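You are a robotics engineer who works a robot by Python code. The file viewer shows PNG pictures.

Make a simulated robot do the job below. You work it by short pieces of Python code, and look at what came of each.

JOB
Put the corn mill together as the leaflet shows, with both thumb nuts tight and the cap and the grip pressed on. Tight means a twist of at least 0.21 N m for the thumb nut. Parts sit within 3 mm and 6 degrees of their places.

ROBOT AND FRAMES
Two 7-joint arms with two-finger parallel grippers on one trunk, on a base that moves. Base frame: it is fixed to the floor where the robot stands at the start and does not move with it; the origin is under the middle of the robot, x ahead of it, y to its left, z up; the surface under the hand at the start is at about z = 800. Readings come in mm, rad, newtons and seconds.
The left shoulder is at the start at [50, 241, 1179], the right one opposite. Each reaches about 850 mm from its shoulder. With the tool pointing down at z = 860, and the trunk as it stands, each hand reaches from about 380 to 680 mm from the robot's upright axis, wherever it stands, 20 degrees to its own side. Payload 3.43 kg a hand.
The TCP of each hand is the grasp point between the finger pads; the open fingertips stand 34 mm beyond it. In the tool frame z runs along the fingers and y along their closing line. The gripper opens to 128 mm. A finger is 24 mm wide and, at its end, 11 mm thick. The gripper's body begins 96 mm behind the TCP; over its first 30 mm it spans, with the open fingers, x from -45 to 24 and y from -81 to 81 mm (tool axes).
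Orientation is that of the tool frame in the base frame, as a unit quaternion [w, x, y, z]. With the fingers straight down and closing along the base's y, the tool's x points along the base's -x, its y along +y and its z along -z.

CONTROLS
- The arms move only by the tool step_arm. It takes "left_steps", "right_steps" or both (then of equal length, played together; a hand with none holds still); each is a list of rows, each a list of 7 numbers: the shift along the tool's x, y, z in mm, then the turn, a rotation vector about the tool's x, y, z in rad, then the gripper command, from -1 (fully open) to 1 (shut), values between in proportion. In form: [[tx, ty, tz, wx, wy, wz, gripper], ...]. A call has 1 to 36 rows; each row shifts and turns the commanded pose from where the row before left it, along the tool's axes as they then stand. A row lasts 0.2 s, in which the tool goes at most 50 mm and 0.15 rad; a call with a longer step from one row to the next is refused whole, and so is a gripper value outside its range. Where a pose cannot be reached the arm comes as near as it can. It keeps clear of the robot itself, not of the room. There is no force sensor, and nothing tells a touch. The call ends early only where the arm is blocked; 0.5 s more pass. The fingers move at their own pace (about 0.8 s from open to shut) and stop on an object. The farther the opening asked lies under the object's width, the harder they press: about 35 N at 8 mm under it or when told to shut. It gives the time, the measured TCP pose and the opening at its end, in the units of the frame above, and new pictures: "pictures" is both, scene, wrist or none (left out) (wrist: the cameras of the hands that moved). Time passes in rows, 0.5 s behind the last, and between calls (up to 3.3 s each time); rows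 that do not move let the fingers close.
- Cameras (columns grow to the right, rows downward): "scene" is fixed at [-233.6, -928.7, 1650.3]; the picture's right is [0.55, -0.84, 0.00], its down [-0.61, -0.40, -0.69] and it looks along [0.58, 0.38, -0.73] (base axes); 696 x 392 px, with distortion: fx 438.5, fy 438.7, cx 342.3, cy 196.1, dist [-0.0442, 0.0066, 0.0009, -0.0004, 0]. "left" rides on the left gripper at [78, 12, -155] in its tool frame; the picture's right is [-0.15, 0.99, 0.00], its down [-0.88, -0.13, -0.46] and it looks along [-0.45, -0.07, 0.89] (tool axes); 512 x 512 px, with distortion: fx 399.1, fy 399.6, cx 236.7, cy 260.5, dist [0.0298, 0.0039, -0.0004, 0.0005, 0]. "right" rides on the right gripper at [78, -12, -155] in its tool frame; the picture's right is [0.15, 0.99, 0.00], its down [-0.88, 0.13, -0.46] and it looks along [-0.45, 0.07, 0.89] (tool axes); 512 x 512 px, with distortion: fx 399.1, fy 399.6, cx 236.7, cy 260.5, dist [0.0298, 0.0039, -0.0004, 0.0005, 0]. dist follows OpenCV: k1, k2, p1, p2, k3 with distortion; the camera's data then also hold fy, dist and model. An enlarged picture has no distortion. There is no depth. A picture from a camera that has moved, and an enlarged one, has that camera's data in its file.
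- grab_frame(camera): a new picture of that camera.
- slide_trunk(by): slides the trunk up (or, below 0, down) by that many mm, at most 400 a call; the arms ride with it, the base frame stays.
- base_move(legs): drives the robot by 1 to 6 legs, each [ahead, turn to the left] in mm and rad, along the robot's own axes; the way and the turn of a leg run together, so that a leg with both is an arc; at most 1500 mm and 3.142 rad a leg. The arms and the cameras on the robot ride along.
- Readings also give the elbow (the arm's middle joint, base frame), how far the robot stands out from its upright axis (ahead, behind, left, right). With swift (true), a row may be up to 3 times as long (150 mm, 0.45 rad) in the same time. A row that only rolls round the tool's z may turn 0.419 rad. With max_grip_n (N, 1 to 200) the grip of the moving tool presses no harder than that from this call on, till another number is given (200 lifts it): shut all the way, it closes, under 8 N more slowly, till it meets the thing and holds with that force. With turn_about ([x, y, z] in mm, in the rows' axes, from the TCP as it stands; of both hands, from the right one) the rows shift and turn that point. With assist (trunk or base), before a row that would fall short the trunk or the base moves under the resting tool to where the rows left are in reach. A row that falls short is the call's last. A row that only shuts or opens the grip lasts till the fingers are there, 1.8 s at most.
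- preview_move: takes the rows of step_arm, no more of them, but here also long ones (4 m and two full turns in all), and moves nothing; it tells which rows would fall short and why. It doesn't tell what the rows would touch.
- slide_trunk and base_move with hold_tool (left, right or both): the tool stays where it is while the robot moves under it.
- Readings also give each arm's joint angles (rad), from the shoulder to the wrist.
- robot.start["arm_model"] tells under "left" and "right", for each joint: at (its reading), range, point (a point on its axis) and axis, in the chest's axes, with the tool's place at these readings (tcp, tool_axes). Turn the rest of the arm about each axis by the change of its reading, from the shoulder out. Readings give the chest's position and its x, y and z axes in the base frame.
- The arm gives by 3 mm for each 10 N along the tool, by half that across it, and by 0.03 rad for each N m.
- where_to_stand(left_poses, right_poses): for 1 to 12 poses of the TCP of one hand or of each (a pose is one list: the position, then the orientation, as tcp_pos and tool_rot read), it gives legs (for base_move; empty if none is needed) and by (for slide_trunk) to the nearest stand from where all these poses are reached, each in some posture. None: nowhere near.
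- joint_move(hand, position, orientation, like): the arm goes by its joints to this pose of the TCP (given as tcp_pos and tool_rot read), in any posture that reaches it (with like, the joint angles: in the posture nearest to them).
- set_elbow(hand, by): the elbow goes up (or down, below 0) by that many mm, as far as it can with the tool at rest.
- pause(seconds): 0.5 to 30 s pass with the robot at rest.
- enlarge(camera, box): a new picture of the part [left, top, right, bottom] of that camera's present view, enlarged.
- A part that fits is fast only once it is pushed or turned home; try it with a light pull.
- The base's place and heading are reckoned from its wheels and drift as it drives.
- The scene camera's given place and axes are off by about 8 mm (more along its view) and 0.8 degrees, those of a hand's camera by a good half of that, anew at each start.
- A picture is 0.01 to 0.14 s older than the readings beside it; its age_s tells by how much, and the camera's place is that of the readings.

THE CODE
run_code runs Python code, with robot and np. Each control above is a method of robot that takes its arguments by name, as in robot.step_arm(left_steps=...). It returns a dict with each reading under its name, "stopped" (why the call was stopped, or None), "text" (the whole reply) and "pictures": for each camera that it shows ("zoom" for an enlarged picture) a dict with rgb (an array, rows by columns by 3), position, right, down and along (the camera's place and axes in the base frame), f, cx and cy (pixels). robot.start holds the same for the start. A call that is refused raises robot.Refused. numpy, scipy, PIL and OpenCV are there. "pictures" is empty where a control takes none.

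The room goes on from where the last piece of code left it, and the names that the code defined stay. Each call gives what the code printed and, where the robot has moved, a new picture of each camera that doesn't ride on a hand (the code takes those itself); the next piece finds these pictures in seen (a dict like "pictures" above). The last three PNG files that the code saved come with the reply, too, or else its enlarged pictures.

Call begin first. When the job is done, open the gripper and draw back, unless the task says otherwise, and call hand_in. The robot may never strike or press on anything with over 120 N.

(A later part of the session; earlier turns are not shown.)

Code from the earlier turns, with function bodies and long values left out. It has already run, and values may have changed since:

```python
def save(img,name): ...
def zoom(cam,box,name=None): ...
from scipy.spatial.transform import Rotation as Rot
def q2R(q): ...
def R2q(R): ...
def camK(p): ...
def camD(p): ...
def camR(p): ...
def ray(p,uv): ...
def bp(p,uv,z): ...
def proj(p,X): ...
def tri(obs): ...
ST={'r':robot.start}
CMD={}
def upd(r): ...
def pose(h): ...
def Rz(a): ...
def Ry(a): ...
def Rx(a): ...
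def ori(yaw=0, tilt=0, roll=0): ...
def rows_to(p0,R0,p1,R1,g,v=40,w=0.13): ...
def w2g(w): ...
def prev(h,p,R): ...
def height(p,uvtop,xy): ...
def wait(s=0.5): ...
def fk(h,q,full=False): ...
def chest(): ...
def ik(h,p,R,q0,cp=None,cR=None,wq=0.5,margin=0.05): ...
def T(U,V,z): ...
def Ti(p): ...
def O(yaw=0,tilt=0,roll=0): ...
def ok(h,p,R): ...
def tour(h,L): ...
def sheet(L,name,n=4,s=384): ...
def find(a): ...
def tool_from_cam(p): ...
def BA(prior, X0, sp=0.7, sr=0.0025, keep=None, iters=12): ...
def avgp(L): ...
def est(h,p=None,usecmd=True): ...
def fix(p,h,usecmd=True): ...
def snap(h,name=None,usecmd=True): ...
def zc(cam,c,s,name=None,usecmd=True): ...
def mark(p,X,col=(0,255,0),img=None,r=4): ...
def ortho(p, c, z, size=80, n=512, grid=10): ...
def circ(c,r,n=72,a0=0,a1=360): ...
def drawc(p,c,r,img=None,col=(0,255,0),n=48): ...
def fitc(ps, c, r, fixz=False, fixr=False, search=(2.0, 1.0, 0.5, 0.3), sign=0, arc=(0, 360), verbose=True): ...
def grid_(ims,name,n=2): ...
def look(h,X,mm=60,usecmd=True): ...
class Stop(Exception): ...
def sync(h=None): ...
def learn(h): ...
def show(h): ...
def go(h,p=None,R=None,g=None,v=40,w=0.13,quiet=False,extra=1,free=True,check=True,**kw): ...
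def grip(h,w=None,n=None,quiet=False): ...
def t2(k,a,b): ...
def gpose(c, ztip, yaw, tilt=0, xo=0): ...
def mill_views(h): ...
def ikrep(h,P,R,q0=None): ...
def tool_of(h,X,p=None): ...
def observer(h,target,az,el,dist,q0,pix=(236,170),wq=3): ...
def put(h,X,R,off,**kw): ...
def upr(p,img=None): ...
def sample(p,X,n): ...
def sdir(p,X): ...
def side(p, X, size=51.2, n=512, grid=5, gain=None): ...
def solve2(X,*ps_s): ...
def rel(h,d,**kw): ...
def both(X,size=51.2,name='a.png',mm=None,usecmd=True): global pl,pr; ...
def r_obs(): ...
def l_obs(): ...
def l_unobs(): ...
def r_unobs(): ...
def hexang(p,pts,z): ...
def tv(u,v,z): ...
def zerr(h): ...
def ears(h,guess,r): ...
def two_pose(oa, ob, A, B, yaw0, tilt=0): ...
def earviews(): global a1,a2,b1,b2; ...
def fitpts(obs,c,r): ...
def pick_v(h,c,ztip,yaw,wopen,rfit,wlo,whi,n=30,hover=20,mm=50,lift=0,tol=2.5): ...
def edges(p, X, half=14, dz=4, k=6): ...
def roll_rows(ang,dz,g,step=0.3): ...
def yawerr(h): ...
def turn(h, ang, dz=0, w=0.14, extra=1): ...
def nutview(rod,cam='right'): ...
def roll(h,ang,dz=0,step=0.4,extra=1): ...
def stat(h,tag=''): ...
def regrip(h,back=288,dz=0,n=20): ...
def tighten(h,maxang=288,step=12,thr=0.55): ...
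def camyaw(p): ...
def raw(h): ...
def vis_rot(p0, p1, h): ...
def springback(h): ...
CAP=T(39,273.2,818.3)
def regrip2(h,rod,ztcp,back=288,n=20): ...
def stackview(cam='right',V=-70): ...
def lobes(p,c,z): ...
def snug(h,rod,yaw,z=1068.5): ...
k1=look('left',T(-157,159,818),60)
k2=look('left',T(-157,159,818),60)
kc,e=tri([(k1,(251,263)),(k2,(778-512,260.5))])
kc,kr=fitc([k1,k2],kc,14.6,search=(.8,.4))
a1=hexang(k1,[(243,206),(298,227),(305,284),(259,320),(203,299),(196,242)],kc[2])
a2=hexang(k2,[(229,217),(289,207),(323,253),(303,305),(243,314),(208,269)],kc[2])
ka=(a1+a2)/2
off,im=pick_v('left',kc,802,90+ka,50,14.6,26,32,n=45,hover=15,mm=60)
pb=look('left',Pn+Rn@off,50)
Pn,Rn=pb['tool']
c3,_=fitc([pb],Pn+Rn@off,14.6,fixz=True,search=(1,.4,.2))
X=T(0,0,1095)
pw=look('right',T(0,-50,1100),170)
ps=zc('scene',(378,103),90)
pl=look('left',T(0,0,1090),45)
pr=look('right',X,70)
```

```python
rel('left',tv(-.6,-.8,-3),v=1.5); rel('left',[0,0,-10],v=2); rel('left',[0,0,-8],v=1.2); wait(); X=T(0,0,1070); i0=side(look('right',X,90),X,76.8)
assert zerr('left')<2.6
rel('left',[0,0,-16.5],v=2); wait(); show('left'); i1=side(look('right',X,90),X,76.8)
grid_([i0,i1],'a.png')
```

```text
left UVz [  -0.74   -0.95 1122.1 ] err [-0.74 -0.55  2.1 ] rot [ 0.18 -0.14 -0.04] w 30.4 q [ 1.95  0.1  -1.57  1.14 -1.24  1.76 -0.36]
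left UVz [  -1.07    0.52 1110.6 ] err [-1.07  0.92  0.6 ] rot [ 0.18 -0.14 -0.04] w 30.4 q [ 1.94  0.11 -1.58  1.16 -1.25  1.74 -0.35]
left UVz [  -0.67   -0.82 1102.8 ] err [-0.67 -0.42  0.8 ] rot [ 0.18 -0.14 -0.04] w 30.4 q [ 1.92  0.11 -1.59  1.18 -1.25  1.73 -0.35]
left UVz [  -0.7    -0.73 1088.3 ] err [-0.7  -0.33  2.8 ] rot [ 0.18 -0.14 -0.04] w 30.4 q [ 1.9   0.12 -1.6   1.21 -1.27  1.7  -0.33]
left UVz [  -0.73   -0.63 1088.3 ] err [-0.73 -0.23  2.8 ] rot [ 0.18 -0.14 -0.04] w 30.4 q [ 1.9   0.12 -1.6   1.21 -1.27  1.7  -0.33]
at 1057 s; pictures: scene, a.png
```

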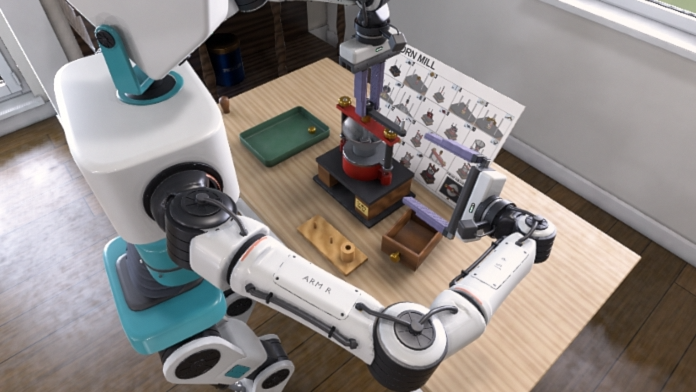

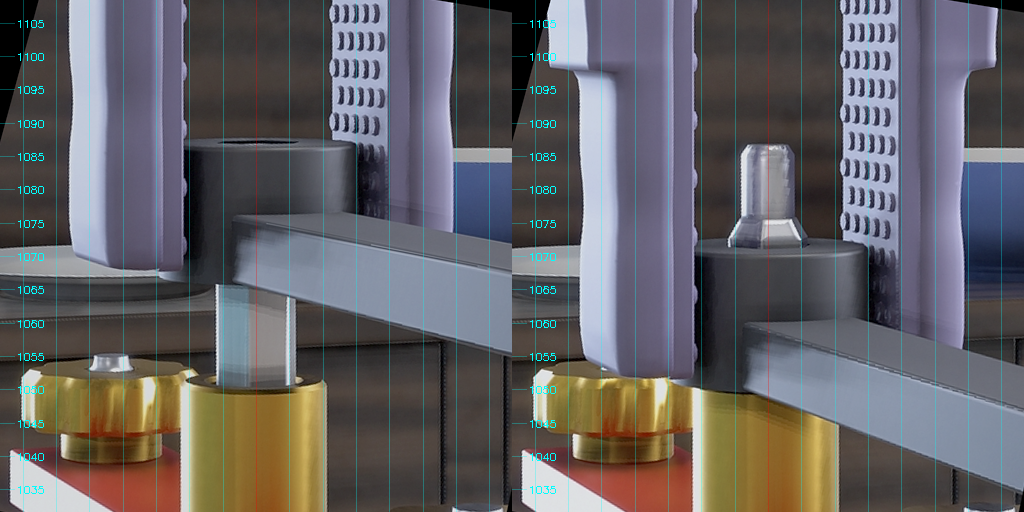

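```python
rel('left',[0,0,2],quiet=True); grip('left',50); rel('left',[0,0,75],v=20,free=True); 
go('left',T(-10,-40,1165),O(45,0),g=w2g(90)); wait()
X=T(0,-108,1080); pr=look('right',X,70); pl=look('left',X,80)
grid_([side(pr,X,76.8),ortho(pl,(0,-108),1088,51.2,512,5)],'a.png')
go('left',T(-40,250,1160),O(20,0),quiet=True); go('left',T(-90,520,1000),O(20,0),quiet=True); go('left',T(-90,550,950),O(20,0)); wait(); g1=look('left',T(-100,555,830),80)
go('left',T(-130,510,900),O(25,30)); wait(); g2=look('left',T(-100,555,830),80)
grid_([g1['rgb'],g2['rgb'],side(g2,T(-100,555,830),76.8)],'b.png',3)
```

```text
left UVz [  -1.4   -0.1 1090. ] err [-1.4  0.3  2.5] rot [ 0.18 -0.14 -0.04] w 50.2 q [ 1.9   0.12 -1.6   1.2  -1.27  1.7  -0.34]
left UVz [  -0.49   -1.08 1164.3 ] err [-0.49 -0.68  1.8 ] rot [ 0.18 -0.14 -0.04] w 50.2 q [ 2.01  0.06 -1.54  1.03 -1.22  1.85 -0.41]
left UVz [ -10.58  -39.13 1166.2 ] err [-0.58  0.87  1.2 ] rot [ 0.2   0.12 -0.09] w 90.1 q [ 1.99 -0.08 -1.47  0.89 -1.27  1.88 -1.17]
left UVz [-89.95 550.25 950.6 ] err [0.05 0.25 0.6 ] rot [ 0.    0.   -0.03] w 90.1 q [ 1.87  1.73 -1.8   1.84 -1.6   1.65 -2.52]
left UVz [-130.49  510.05  900.4 ] err [-0.49  0.05  0.4 ] rot [ 0.09 -0.2   0.32] w 90.1 q [ 1.88  2.16 -2.11  2.46 -2.35  1.23 -2.1 ]
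at 1070 s; pictures: scene, a.png, b.png
```

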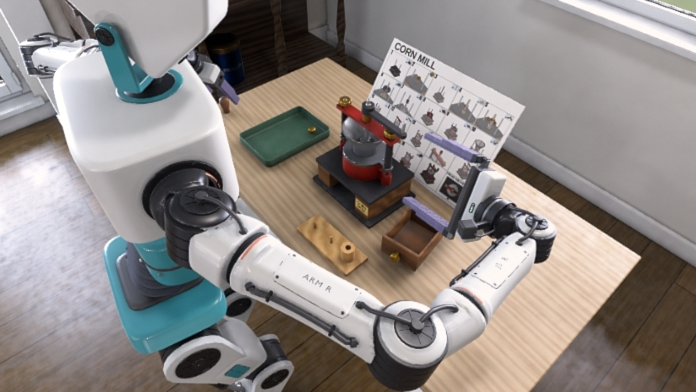

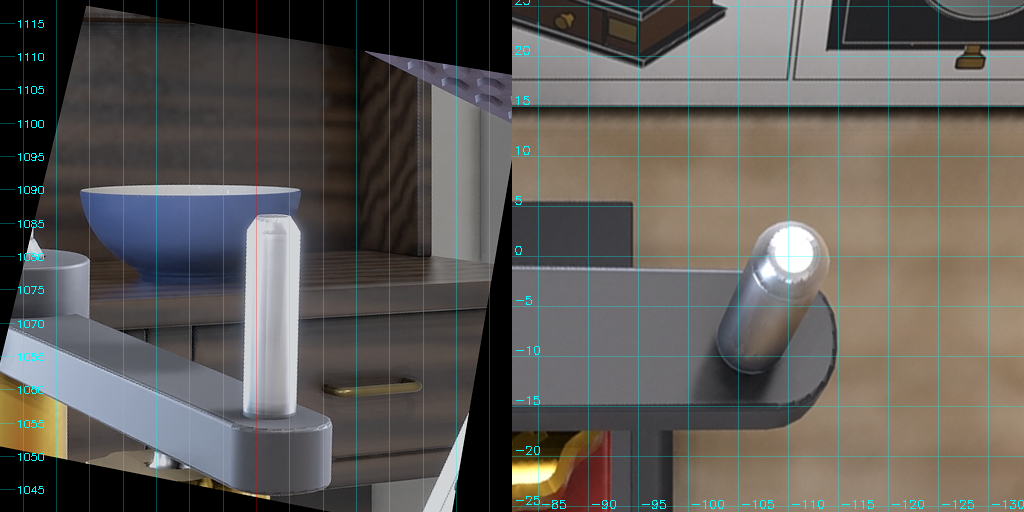

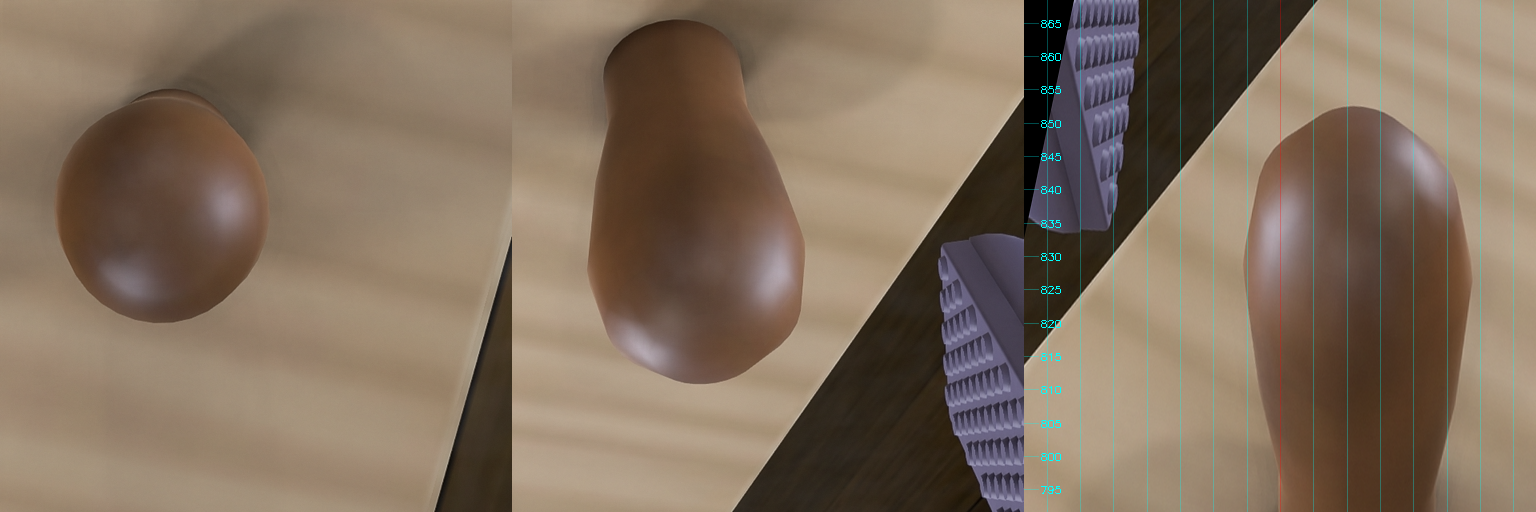

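```python
PIN=T(0,-110.5,1086.5)
gb,gr=fitpts([(g2,[(91,72),(105,42),(130,25),(165,19),(200,27),(222,48),(230,70)]),(g1,[(135,101),(170,89),(205,100)])],T(-103,545,800),12)
X,e=tri([(g1,(162.5,208)),(g2,(696-512,262))]); print(Ti(X),e)
Xg=T(-103,545,833); edges(g2,Xg,half=24,dz=1); 
grid_([side(g2,np.r_[X[:2],825],76.8),ortho(g1,Ti(X)[:2],834,51.2,512,5)],'a.png')
```

```text
[-105.24  539.76  799.44] 11.160419336436199 0.28956243841924767
[-106.23  539.38  840.1 ] [0.028480827371216075, 0.02848082737127668]
left z 833 -12.55(74) -10.05(11) -3.45(10) 18.70(10) 19.05(15) 20.15(80)
at 1070 s; pictures: a.png
```

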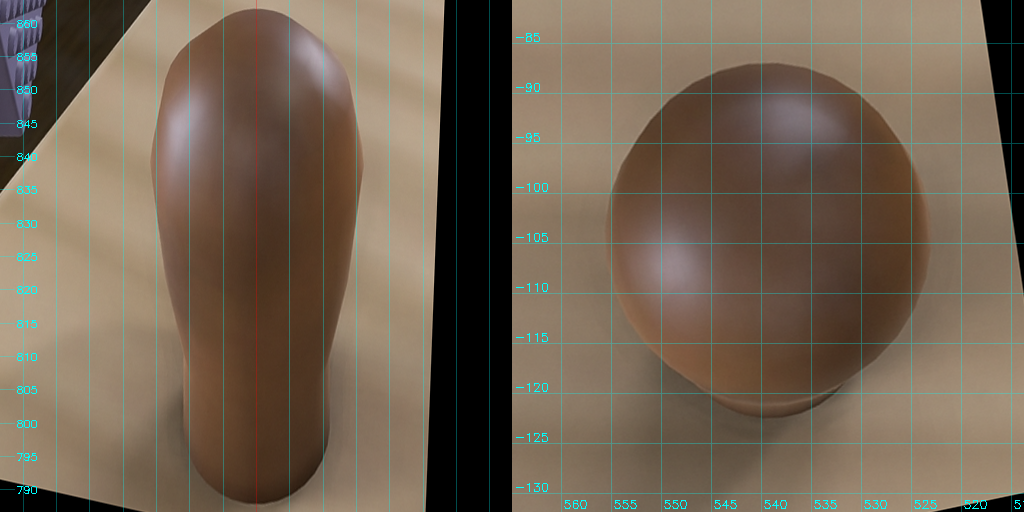

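```python
gc=T(-105.8,539.6,839); R=O(25,15); P=gc-R@np.array([0,0,16.])
go('left',P+[0,0,60],R,g=w2g(54)); wait()
p=look('left',gc,70); ee=edges(p,gc,half=22,dz=1,k=4); i0=side(p,gc-[0,0,12],76.8)
assert min(abs(ee+16))<1.8 and min(abs(ee-16))<1.8
go('left',P,R,v=10); grip('left',n=40); wait(); assert 27<ST['r']['left_width']<34
i1=side(look('left',gc,70),gc-[0,0,12],76.8); off=tool_of('left',gc-[0,0,39])
rel('left',[0,0,100],v=20)
rel('right',tv(-15,-60,0),v=25,free=True)
go('left',T(-50,300,1150),O(0,15),free=False); Rg=O(-46,15); put('left',T(-20,50,1125),Rg,off,free=False); put('left',PIN+[0,0,35],Rg,off,free=False,v=25); put('left',PIN+[0,0,5],Rg,off,free=False,v=8); wait()
X=PIN+[0,0,5]; i=both(X,76.8,name=None); grid_([i0,i1]+i,'a.png')
```

```text
left UVz [-108.97  536.68  917.4 ] err [ 0.58 -1.17  2.95] rot [-0.15 -0.15  0.06] w 54.1 q [ 1.9   1.96 -1.93  2.17 -1.89  1.42 -2.3 ]
left z 839 -16.65(45) -14.40(18) 14.95(37) 15.35(89)
left UVz [-109.43  536.12  855.4 ] err [ 0.12 -1.73  0.95] rot [-0.05 -0.11  0.08] w 54.1 q [ 1.83  1.93 -2.09  2.13 -2.    1.21 -2.24]
left UVz [-110.1   538.01  856.4 ] err [-0.56  0.42  1.8 ] rot [-0.04 -0.1   0.06] w 29.7 q [ 1.83  1.93 -2.09  2.13 -2.    1.21 -2.25]
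left UVz [-109.82  537.78  954.1 ] err [-0.29  0.19 -0.5 ] rot [-0.04 -0.1   0.06] w 29.7 q [ 1.93  1.95 -1.81  2.18 -1.82  1.54 -2.32]
right UVz [ -65.19 -291.29 1053.5 ] err [ 0.27  0.58 -0.04] rot [0.08 0.02 0.26] w 127.6 q [ 1.31  1.15 -1.44  1.19 -0.26  1.56 -2.84]
left UVz [ -48.53  299.99 1151.9 ] err [ 1.47 -0.01  1.9 ] rot [-0.02 -0.22  0.17] w 29.7 q [ 2.2   1.11 -1.6   2.03 -1.31  1.8  -2.05]
left UVz [ -23.32   52.64 1181.1 ] err [-0.31 -0.5   0.6 ] rot [-0.2  -0.24 -0.07] w 29.7 q [ 2.06  0.44 -1.47  1.58 -1.25  1.63 -2.58]
left UVz [  -4.78 -108.23 1176.7 ] err [-1.77 -0.88 -0.3 ] rot [-0.05 -0.16 -0.16] w 29.7 q [ 2.04 -0.1  -1.51  0.97 -1.31  1.6  -2.67]
left UVz [  -5.12 -108.13 1147.2 ] err [-2.11 -0.77  0.2 ] rot [ 0.09 -0.08 -0.15] w 29.7 q [ 1.99 -0.08 -1.53  1.06 -1.34  1.55 -2.62]
at 1086 s; pictures: scene, a.png
```

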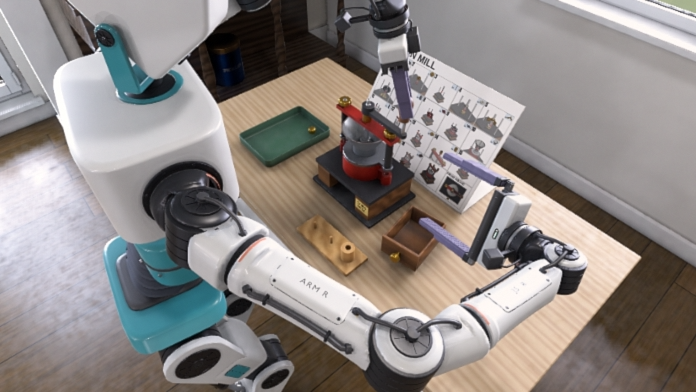

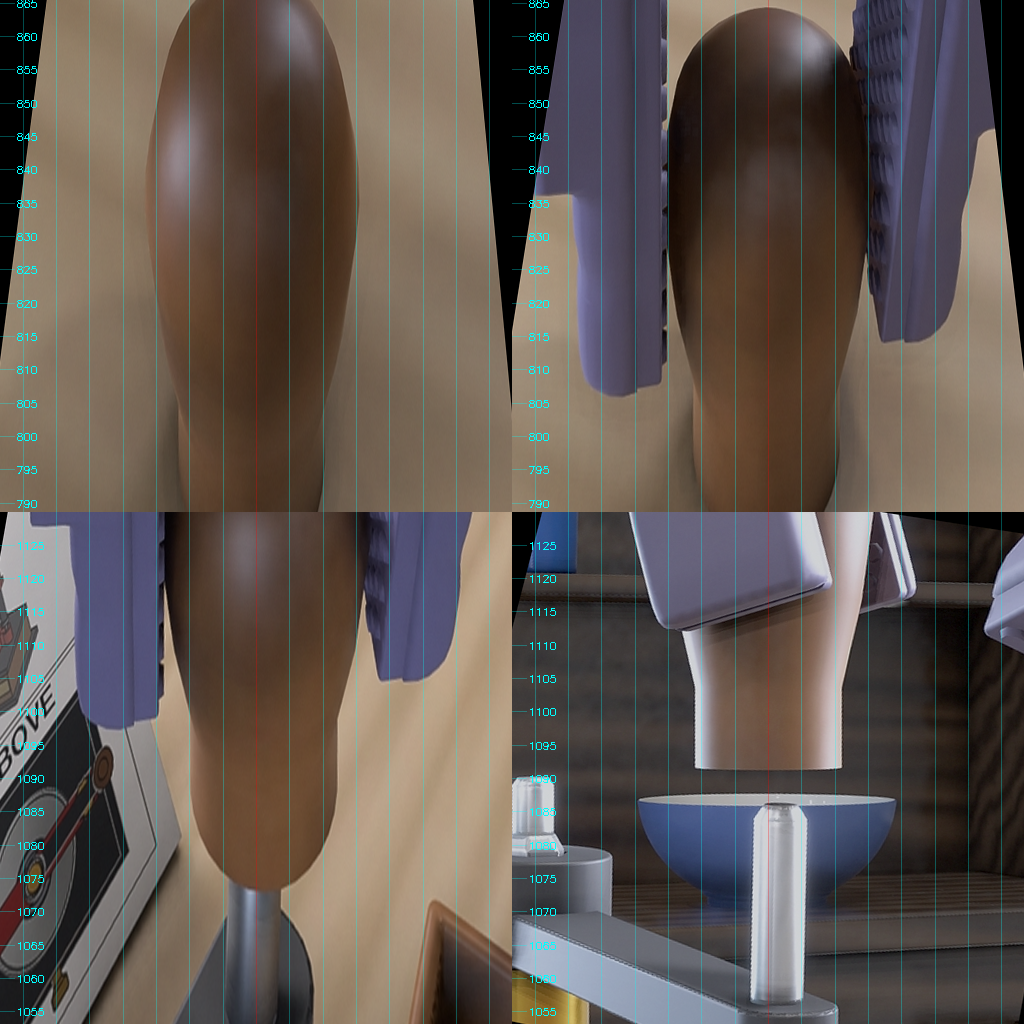

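```python
import inspect
print(pose('left'),pose('right'))
print(Ti(pose('left')[0]), off)
X=PIN+np.array([0,0,5.])
d=solve2(X,(pl,-1.3),(pr,1.8)); print(d)
```

```text
(array([ 456.8, -635. , 1147.3]), array([[-0.44,  0.89,  0.12],
       [ 0.86,  0.46, -0.23],
       [-0.26,  0.  , -0.97]])) (array([ 346.4, -793.9, 1051.9]), array([[-0.81,  0.46,  0.37],
       [ 0.42,  0.01,  0.91],
       [ 0.42,  0.89, -0.2 ]]))
[  -5.03 -108.1  1147.3 ] [10.16 -0.02 54.74]
dUV [ 1.86 -0.28]
[ 1.7 -0.8  0. ]
at 1086 s; pictures: none, as the robot has not moved
```

```python
rel('left',d)
X=PIN+np.array([0,0,5.])
ims=both(X,76.8)
```

```text
left UVz [  -0.92 -108.23 1147.9 ] err [ 0.24 -0.6   0.9 ] rot [ 0.06 -0.07  0.04] w 29.7 q [ 1.99 -0.08 -1.53  1.04 -1.34  1.55 -2.63]
at 1087 s; pictures: scene, a.png
```

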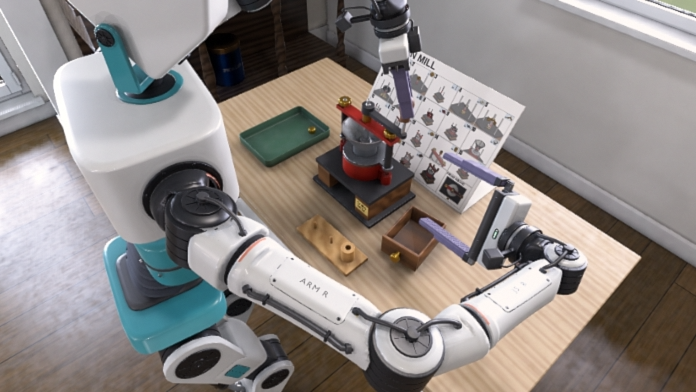

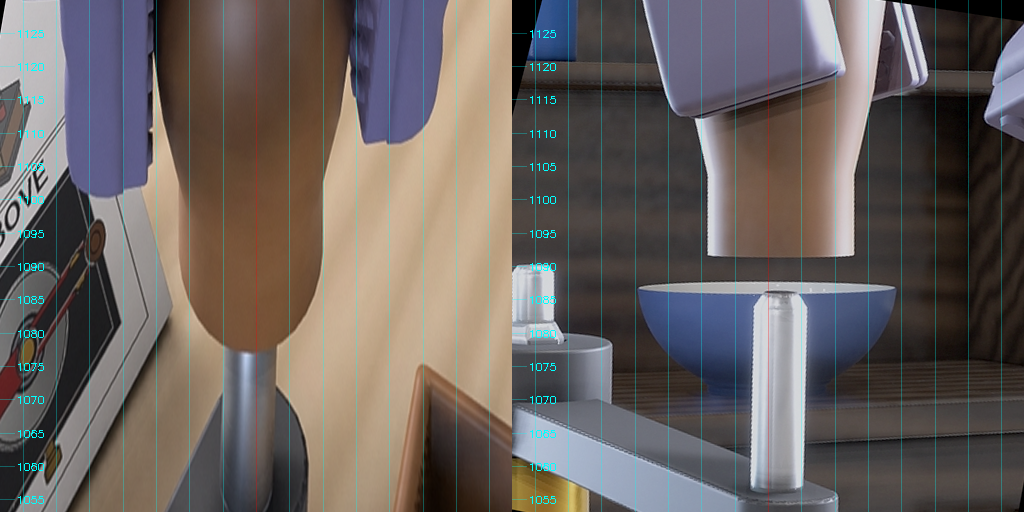

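```python
for i in range(3):
    rel('left',[0,0,-4.3],v=3)
    if zerr('left')>2.5: break
ims=both(PIN+np.array([0,0,-5.]),76.8)
```

```text
left UVz [  -2.04 -106.9  1143.9 ] err [-0.89  0.74  1.2 ] rot [-0.06 -0.16 -0.06] w 29.7 q [ 1.98 -0.08 -1.54  1.06 -1.34  1.54 -2.63]
left UVz [  -2.43 -107.01 1139.6 ] err [-1.27  0.62  1.2 ] rot [-0.06 -0.16 -0.06] w 29.7 q [ 1.98 -0.07 -1.54  1.07 -1.34  1.53 -2.62]
left UVz [  -1.69 -108.46 1134.8 ] err [-0.53 -0.82  0.7 ] rot [-0.04 -0.05 -0.07] w 29.7 q [ 1.97 -0.07 -1.54  1.08 -1.35  1.53 -2.62]
at 1089 s; pictures: scene, a.png
```

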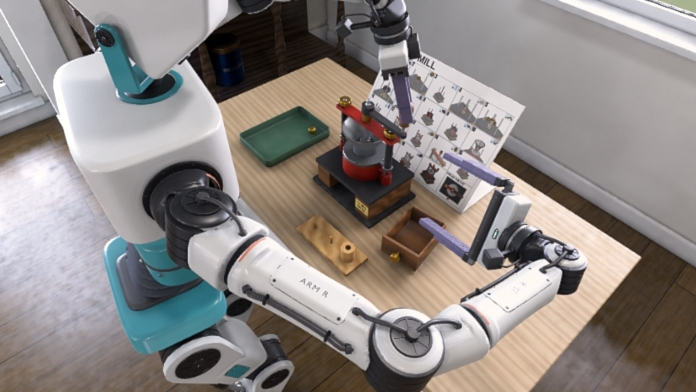

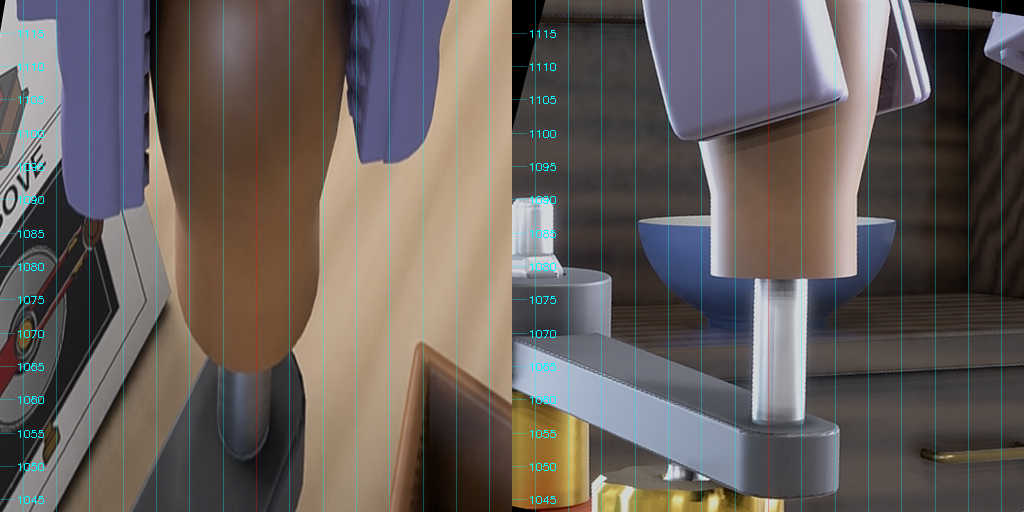

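```python
for i in range(5):
    rel('left',[0,0,-4.0],v=3)
    if zerr('left')>2.8: break
ims=both(PIN+np.array([0,0,-15.]),76.8)
```

```text
left UVz [  -1.15 -107.47 1132.5 ] err [0.01 0.17 2.4 ] rot [-0.04 -0.05 -0.07] w 29.7 q [ 1.96 -0.07 -1.55  1.08 -1.35  1.52 -2.61]
left UVz [  -1.83 -107.98 1126.5 ] err [-0.67 -0.34  0.4 ] rot [-0.04 -0.05 -0.07] w 29.7 q [ 1.96 -0.06 -1.55  1.09 -1.36  1.52 -2.61]
left UVz [  -1.25 -107.81 1125.  ] err [-0.1  -0.17  2.9 ] rot [-0.08 -0.14  0.09] w 29.7 q [ 1.96 -0.06 -1.55  1.1  -1.36  1.51 -2.6 ]
at 1091 s; pictures: scene, a.png
```

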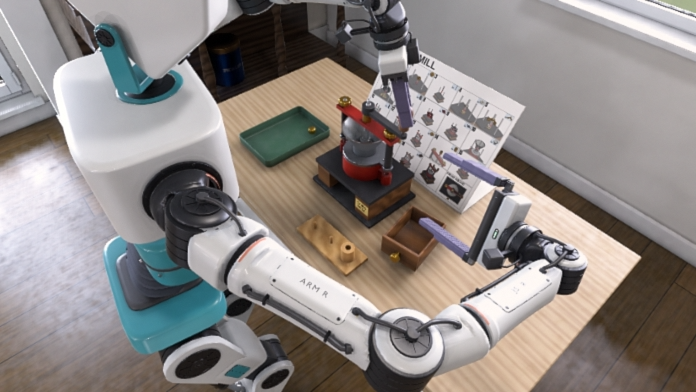

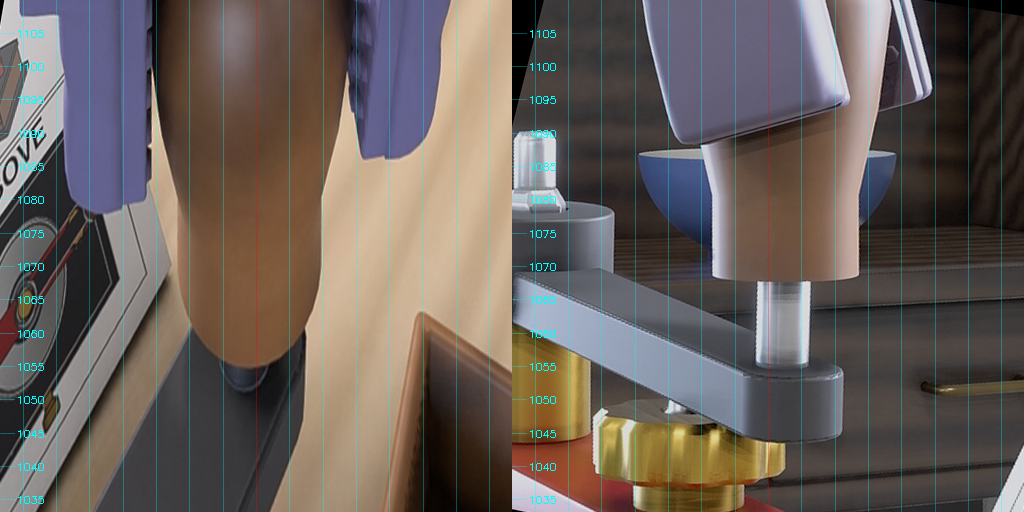

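```python
for i in range(4):
    rel('left',[0,0,-3.0],v=3)
    if zerr('left')>5: break
ims=both(PIN+np.array([0,0,-20.]),76.8)
```

```text
left UVz [  -2.26 -109.68 1123.6 ] err [-1.11 -2.04  4.5 ] rot [-0.08 -0.14  0.09] w 29.7 q [ 1.95 -0.06 -1.56  1.1  -1.36  1.5  -2.6 ]
left UVz [  -2.79 -108.27 1121.3 ] err [-1.63 -0.63  5.2 ] rot [-0.33 -0.21  0.02] w 29.7 q [ 1.95 -0.06 -1.56  1.11 -1.36  1.5  -2.6 ]
at 1092 s; pictures: scene, a.png
```

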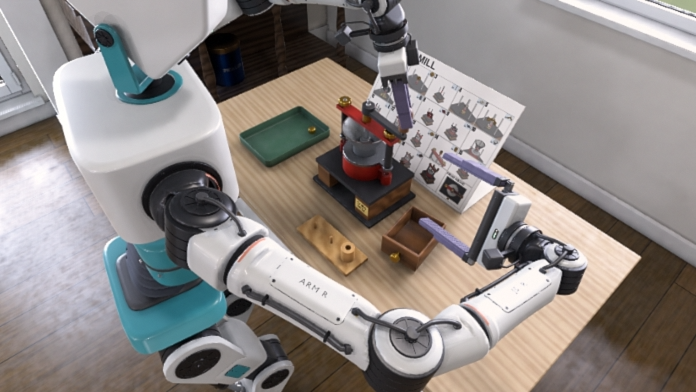

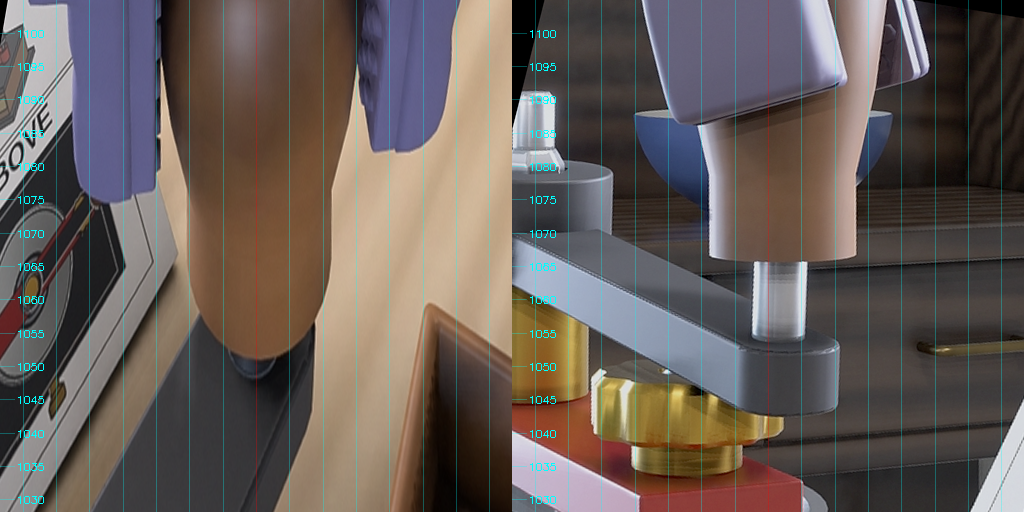

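```python
rel('left',[0,0,3.0],v=3)
p0,R0=CMD['left']
Q=Rot.from_rotvec(np.radians(3.5)*tv(1,0,0)).as_matrix()
C=p0+R0@off+np.array([0,0,10.])
go('left',C+Q@(p0-C),Q@R0,v=3,w=0.02,free=False)
ax=Q@np.array([0,0,1.])
for i in range(4):
    rel('left',-3*ax,v=3)
    if zerr('left')>5: break
ims=both(PIN+np.array([0,0,-20.]),76.8)
```

```text
left UVz [  -2.31 -108.13 1121.5 ] err [-1.15 -0.49  2.4 ] rot [-0.11 -0.26  0.04] w 29.7 q [ 1.96 -0.06 -1.58  1.11 -1.34  1.49 -2.6 ]
left UVz [  -1.63 -109.7  1120.  ] err [-0.48  0.72  0.79] rot [-0.18  0.03 -0.01] w 29.7 q [ 1.97 -0.12 -1.59  1.03 -1.33  1.54 -2.64]
left UVz [  -1.99 -109.91 1117.  ] err [-0.83  0.33  0.79] rot [-0.32 -0.06 -0.01] w 29.7 q [ 1.97 -0.12 -1.6   1.03 -1.34  1.54 -2.63]
left UVz [  -0.69 -110.05 1113.4 ] err [0.46 0.01 0.18] rot [-0.32 -0.06 -0.01] w 29.7 q [ 1.96 -0.12 -1.6   1.04 -1.34  1.53 -2.63]
left UVz [  -2.19 -109.24 1112.1 ] err [-1.03  0.64  1.87] rot [-0.34 -0.17 -0.11] w 29.7 q [ 1.96 -0.11 -1.6   1.06 -1.34  1.52 -2.62]
left UVz [  -3.78 -109.5  1110.4 ] err [-2.62  0.19  3.17] rot [-0.26 -0.32 -0.15] w 29.7 q [ 1.96 -0.11 -1.6   1.06 -1.35  1.52 -2.62]
at 1096 s; pictures: scene, a.png
```

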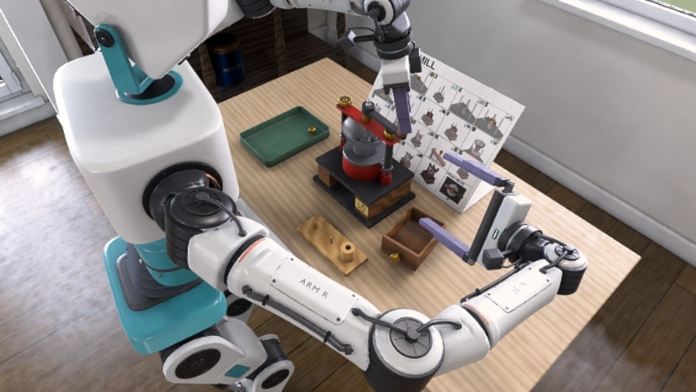

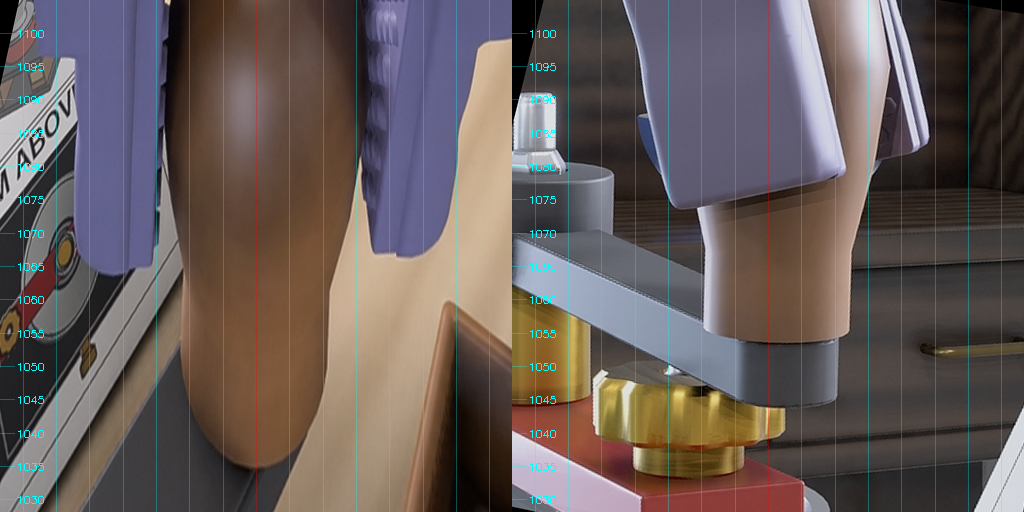

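```python
for i in range(3):
    rel('left',-2.0*ax,v=3)
    if zerr('left')>8: break
XG=T(0,-109,1056)
ims=both(XG,38.4)
```

```text
left UVz [  -2.23 -110.5  1110.4 ] err [-1.07 -0.93  5.16] rot [-0.07 -0.49 -0.12] w 29.7 q [ 1.96 -0.11 -1.6   1.06 -1.35  1.52 -2.62]
left UVz [  -2.36 -110.75 1110.  ] err [-1.21 -1.3   6.76] rot [-0.16 -0.47 -0.29] w 29.7 q [ 1.96 -0.11 -1.6   1.06 -1.35  1.52 -2.62]
left UVz [  -2.36 -110.75 1109.9 ] err [-1.21 -1.43  8.66] rot [-0.41 -0.52 -0.31] w 29.7 q [ 1.96 -0.11 -1.6   1.07 -1.35  1.52 -2.62]
at 1098 s; pictures: scene, a.png
```

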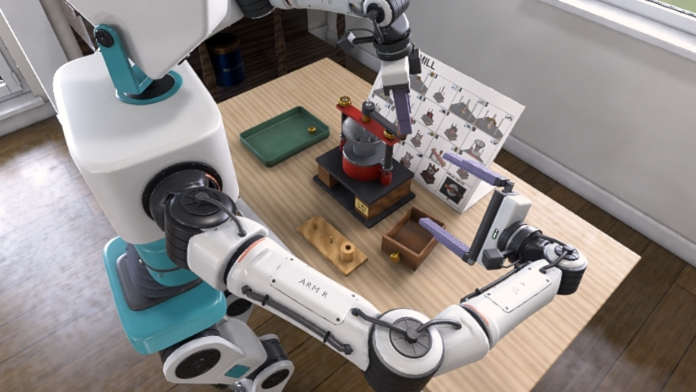

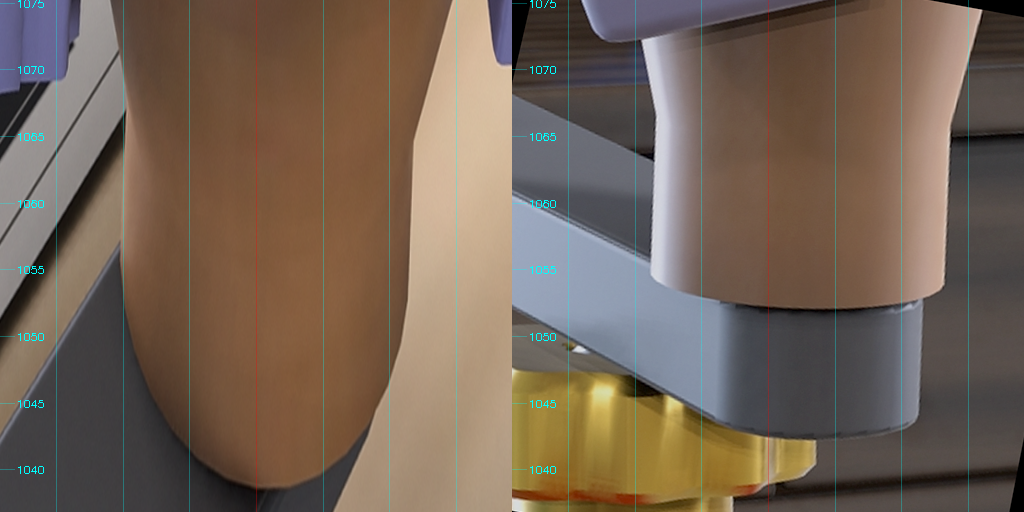

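```python
wait(0.6)
rel('left',8*ax,v=4)
i1=both(XG,38.4,name=None)
rel('left',5*ax,v=3)
i2=both(XG,38.4,name=None)
grid_([i1[1],i2[1]],'a.png')
```

```text
left UVz [  -2.33 -109.8  1111.  ] err [-1.18  0.01  1.77] rot [-0.44 -0.03  0.07] w 29.7 q [ 1.96 -0.11 -1.6   1.05 -1.34  1.52 -2.62]
left UVz [  -1.99 -109.91 1115.6 ] err [-0.83  0.21  1.38] rot [-0.33 -0.05  0.08] w 29.7 q [ 1.96 -0.11 -1.59  1.04 -1.34  1.53 -2.62]
at 1100 s; pictures: scene, a.png
```

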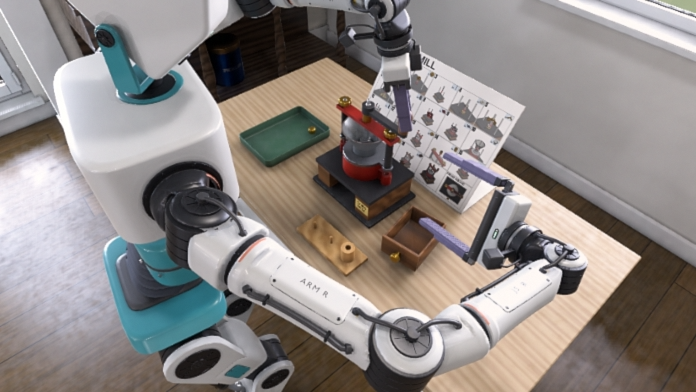

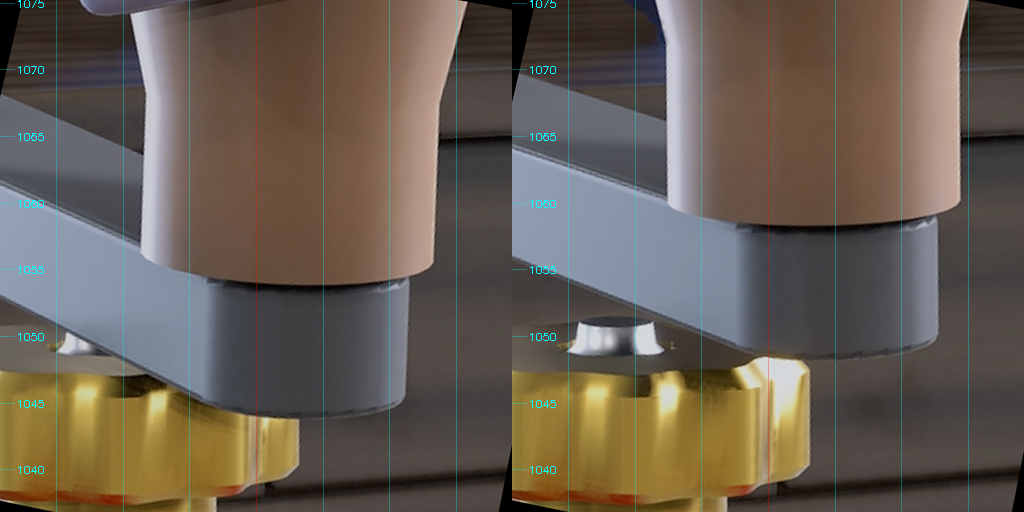

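```python
rel('left',-3.5*ax,v=3)
grip('left',55)
wait(0.5)
rel('left',[0,0,60],v=20,free=True)
pr=look('right',T(0,-60,1070),190)
grid_([side(pr,T(0,-55,1070),153.6,grid=10), side(look('right',T(0,0,1070),60),T(0,0,1070),51.2)],'a.png')
```

```text
left UVz [  -2.43 -110.87 1111.3 ] err [-1.27 -0.97  0.57] rot [-0.01 -0.27 -0.13] w 29.7 q [ 1.96 -0.12 -1.6   1.05 -1.35  1.53 -2.62]
left UVz [  -2.44 -110.15 1111.4 ] err [-1.28 -0.24  0.67] rot [-0.01 -0.25 -0.07] w 55.0 q [ 1.96 -0.11 -1.6   1.05 -1.35  1.53 -2.62]
left UVz [  -2.27 -110.72 1169.5 ] err [-1.11 -0.82 -1.23] rot [-0.08 -0.14 -0.3 ] w 55.0 q [ 2.05 -0.17 -1.54  0.89 -1.3   1.64 -2.71]
at 1104 s; pictures: scene, a.png
```

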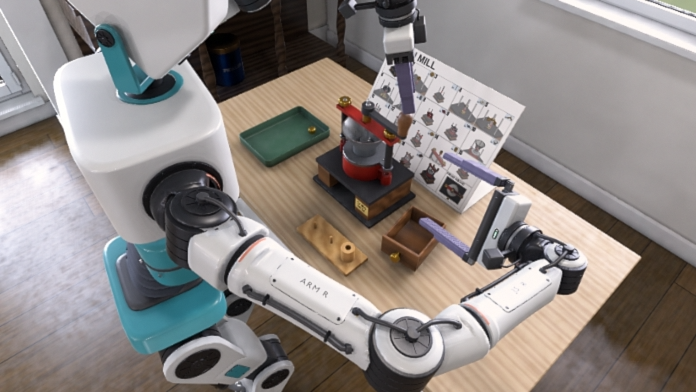

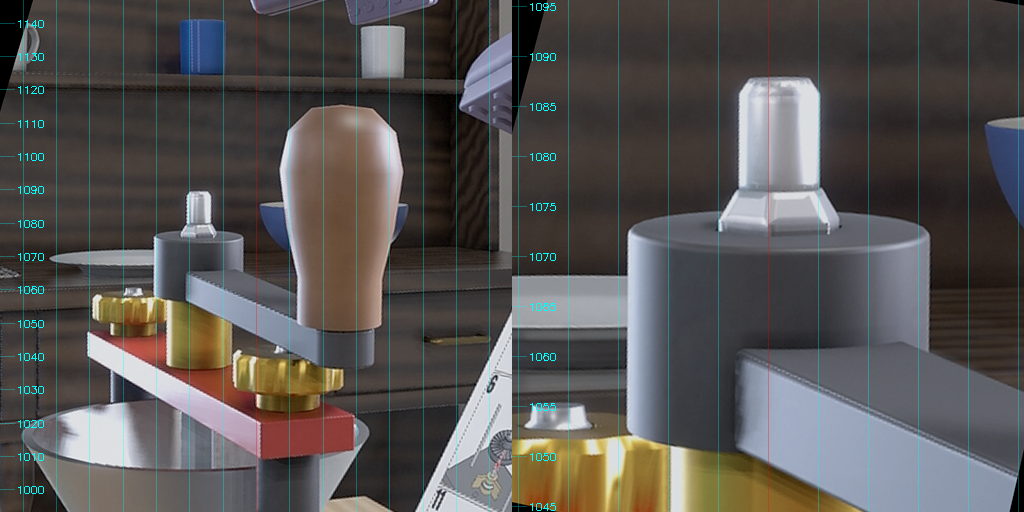

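```python
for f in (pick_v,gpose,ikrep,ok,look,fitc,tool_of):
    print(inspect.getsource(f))
for yaw in (-60,-45,-30,0,20):
  for tilt in (0,8,15):
    print(yaw,tilt,end=' ')
    for P in (T(39,273,842),T(39,273,1000),T(0,0,1150),T(0,0,1110)):
        try: print(ikrep('left',P,O(yaw,tilt)),end=' | ')
        except Exception as e: print(e)
    print()
```

```text
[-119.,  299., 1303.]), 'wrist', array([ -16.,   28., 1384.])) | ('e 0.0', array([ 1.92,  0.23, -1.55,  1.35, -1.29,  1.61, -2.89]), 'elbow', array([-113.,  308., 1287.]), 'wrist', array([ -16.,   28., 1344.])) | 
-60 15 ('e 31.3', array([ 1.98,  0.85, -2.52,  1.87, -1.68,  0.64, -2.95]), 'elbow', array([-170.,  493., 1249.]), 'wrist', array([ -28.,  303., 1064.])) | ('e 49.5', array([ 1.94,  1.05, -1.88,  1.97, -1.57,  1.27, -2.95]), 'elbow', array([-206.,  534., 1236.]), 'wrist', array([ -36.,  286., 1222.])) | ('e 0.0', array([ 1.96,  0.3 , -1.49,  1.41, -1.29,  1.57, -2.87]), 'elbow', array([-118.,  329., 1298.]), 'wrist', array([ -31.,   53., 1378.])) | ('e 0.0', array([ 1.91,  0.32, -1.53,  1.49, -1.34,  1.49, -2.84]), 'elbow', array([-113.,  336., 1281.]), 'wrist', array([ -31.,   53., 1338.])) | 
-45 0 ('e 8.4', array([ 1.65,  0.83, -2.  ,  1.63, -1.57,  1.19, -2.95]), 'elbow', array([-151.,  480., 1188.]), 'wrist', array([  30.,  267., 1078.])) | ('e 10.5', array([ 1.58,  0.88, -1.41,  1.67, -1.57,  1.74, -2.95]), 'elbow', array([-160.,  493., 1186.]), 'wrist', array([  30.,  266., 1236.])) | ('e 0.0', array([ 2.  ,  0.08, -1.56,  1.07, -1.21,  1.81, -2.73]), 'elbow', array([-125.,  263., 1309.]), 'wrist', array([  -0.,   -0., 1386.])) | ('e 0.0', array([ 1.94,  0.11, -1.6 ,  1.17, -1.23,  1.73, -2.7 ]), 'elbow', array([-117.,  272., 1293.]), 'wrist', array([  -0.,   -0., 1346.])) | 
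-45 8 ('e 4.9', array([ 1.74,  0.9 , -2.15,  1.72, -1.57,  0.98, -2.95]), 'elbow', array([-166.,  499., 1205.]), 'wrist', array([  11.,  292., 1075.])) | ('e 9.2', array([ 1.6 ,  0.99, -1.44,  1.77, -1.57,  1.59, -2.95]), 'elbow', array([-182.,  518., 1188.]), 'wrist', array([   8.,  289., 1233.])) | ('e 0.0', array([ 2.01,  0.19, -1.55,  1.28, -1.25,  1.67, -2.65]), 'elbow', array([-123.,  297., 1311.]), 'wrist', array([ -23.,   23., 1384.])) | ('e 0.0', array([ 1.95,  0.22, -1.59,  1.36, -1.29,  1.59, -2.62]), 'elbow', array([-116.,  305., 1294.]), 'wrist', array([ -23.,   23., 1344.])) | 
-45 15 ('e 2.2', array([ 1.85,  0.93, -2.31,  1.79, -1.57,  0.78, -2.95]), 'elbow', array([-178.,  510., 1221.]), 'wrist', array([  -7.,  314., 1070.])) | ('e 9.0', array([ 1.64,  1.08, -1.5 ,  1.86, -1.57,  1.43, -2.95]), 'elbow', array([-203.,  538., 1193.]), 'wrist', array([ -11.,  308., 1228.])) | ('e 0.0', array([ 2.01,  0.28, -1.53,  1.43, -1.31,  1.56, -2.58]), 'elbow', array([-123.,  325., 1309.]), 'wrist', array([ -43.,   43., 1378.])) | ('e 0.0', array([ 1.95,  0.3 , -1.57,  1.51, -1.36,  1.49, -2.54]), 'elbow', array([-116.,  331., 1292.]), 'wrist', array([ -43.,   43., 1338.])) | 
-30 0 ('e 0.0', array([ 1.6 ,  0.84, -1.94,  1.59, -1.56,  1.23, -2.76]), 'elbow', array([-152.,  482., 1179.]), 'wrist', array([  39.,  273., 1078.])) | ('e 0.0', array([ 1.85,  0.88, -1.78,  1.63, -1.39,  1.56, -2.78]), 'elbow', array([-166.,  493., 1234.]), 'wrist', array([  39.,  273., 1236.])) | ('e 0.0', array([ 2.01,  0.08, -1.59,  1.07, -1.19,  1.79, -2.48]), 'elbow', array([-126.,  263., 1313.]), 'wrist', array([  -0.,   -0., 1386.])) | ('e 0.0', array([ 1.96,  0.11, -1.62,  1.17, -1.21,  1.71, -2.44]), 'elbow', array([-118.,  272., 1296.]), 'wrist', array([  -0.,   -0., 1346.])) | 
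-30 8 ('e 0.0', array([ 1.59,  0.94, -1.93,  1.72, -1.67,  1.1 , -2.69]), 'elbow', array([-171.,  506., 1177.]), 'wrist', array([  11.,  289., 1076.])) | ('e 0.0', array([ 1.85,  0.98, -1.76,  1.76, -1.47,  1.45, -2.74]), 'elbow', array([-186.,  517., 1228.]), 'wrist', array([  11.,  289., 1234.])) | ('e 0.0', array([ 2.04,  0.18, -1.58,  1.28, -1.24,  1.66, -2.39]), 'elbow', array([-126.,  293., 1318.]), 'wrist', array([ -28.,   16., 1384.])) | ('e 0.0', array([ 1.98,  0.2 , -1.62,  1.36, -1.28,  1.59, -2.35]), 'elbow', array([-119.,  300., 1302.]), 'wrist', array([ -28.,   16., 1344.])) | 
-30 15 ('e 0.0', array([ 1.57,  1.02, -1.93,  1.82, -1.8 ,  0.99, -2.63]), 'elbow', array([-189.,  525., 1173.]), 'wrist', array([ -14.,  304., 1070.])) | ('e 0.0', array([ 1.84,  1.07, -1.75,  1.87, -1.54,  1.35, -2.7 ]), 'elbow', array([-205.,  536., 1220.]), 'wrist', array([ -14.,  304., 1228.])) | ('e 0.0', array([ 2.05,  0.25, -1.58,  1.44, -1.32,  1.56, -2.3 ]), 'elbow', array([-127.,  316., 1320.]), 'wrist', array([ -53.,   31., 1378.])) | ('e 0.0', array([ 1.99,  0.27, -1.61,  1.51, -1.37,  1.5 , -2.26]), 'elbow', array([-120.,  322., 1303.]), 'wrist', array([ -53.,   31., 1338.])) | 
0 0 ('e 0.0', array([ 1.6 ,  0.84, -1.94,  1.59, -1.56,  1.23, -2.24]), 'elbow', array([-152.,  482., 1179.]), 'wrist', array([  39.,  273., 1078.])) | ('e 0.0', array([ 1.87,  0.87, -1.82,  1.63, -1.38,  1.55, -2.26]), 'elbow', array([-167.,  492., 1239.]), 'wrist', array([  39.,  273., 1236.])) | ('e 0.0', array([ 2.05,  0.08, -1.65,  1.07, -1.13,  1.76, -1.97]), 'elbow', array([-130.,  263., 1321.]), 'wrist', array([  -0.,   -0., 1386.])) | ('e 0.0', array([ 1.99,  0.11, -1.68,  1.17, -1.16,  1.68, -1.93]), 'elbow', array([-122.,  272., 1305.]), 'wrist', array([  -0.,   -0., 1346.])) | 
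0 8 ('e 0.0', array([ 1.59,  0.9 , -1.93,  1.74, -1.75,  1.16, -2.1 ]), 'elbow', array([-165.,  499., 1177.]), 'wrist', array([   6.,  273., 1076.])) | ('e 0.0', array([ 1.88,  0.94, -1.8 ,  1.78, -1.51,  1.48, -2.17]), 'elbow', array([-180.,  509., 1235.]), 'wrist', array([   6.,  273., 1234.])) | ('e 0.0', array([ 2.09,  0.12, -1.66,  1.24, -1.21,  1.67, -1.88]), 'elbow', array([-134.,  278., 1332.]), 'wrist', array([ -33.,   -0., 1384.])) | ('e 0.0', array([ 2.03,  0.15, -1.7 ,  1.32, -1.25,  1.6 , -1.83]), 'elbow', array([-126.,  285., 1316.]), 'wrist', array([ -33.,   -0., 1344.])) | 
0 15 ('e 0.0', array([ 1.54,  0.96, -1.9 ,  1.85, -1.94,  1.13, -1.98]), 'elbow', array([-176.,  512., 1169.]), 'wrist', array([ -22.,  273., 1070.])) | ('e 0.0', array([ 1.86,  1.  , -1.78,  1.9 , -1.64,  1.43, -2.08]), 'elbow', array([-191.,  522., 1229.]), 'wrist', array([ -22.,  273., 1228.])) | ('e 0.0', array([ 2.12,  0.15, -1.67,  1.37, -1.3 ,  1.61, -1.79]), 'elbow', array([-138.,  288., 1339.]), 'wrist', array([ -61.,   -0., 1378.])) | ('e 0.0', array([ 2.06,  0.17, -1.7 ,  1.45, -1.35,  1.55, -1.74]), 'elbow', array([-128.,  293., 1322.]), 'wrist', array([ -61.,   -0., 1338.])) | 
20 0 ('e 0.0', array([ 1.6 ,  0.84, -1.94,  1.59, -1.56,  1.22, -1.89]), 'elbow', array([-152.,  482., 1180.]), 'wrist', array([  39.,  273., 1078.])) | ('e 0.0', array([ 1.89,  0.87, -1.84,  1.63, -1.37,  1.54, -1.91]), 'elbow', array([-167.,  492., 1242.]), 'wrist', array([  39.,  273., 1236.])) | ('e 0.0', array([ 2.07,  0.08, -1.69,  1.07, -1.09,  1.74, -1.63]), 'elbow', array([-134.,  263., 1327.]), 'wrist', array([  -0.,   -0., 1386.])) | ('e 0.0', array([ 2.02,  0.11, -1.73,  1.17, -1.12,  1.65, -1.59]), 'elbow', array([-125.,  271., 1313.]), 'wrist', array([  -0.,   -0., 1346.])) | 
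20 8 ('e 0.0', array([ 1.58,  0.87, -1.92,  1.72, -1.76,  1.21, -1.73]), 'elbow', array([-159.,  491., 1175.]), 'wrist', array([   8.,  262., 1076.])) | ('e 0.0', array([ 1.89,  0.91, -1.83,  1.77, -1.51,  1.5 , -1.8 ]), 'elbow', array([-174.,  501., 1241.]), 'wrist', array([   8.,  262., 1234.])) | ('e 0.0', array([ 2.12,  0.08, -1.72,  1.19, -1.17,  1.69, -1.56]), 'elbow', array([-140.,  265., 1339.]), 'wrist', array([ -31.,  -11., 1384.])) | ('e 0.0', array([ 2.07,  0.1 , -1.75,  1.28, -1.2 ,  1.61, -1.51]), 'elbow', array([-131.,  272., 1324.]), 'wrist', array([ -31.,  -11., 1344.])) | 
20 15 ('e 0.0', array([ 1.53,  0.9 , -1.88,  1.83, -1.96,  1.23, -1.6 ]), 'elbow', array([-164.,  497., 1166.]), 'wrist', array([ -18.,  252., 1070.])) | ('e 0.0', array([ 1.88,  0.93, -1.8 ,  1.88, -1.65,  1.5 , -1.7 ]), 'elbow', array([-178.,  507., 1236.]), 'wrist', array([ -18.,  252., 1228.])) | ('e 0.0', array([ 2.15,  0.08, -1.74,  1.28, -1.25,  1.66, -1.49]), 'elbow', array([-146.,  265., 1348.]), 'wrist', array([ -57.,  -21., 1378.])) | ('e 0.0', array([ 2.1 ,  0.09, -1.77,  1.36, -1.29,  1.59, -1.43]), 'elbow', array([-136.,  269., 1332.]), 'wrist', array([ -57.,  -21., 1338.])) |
at 1104 s; pictures: none, as the robot has not moved
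```

```python
Rc=O(-25,0)
go('left',T(10,100,1175),Rc)
go('left',T(39,273,1100),Rc)
go('left',T(39,273,905),Rc)
p=look('left',CAP,60)
grid_([ortho(p,(39,273.2),818.3,51.2),side(p,T(39,273.2,812),51.2)],'a.png')
```

```text
left UVz [   7.66  101.16 1175.5 ] err [-2.34  1.16  0.5 ] rot [-0.13 -0.22 -0.2 ] w 55.0 q [ 2.06  0.36 -1.57  1.28 -1.17  1.86 -2.45]
left UVz [  36.94  271.74 1101.3 ] err [-2.06 -1.26  1.3 ] rot [-0.13 -0.22 -0.31] w 55.0 q [ 1.98  0.83 -1.66  1.53 -1.3   1.79 -2.71]
left UVz [ 38.4 272.8 905.6] err [-0.6 -0.2  0.6] rot [0.12 0.11 0.06] w 55.0 q [ 1.63  0.88 -1.78  1.64 -1.55  1.41 -2.67]
at 1109 s; pictures: scene, a.png
```

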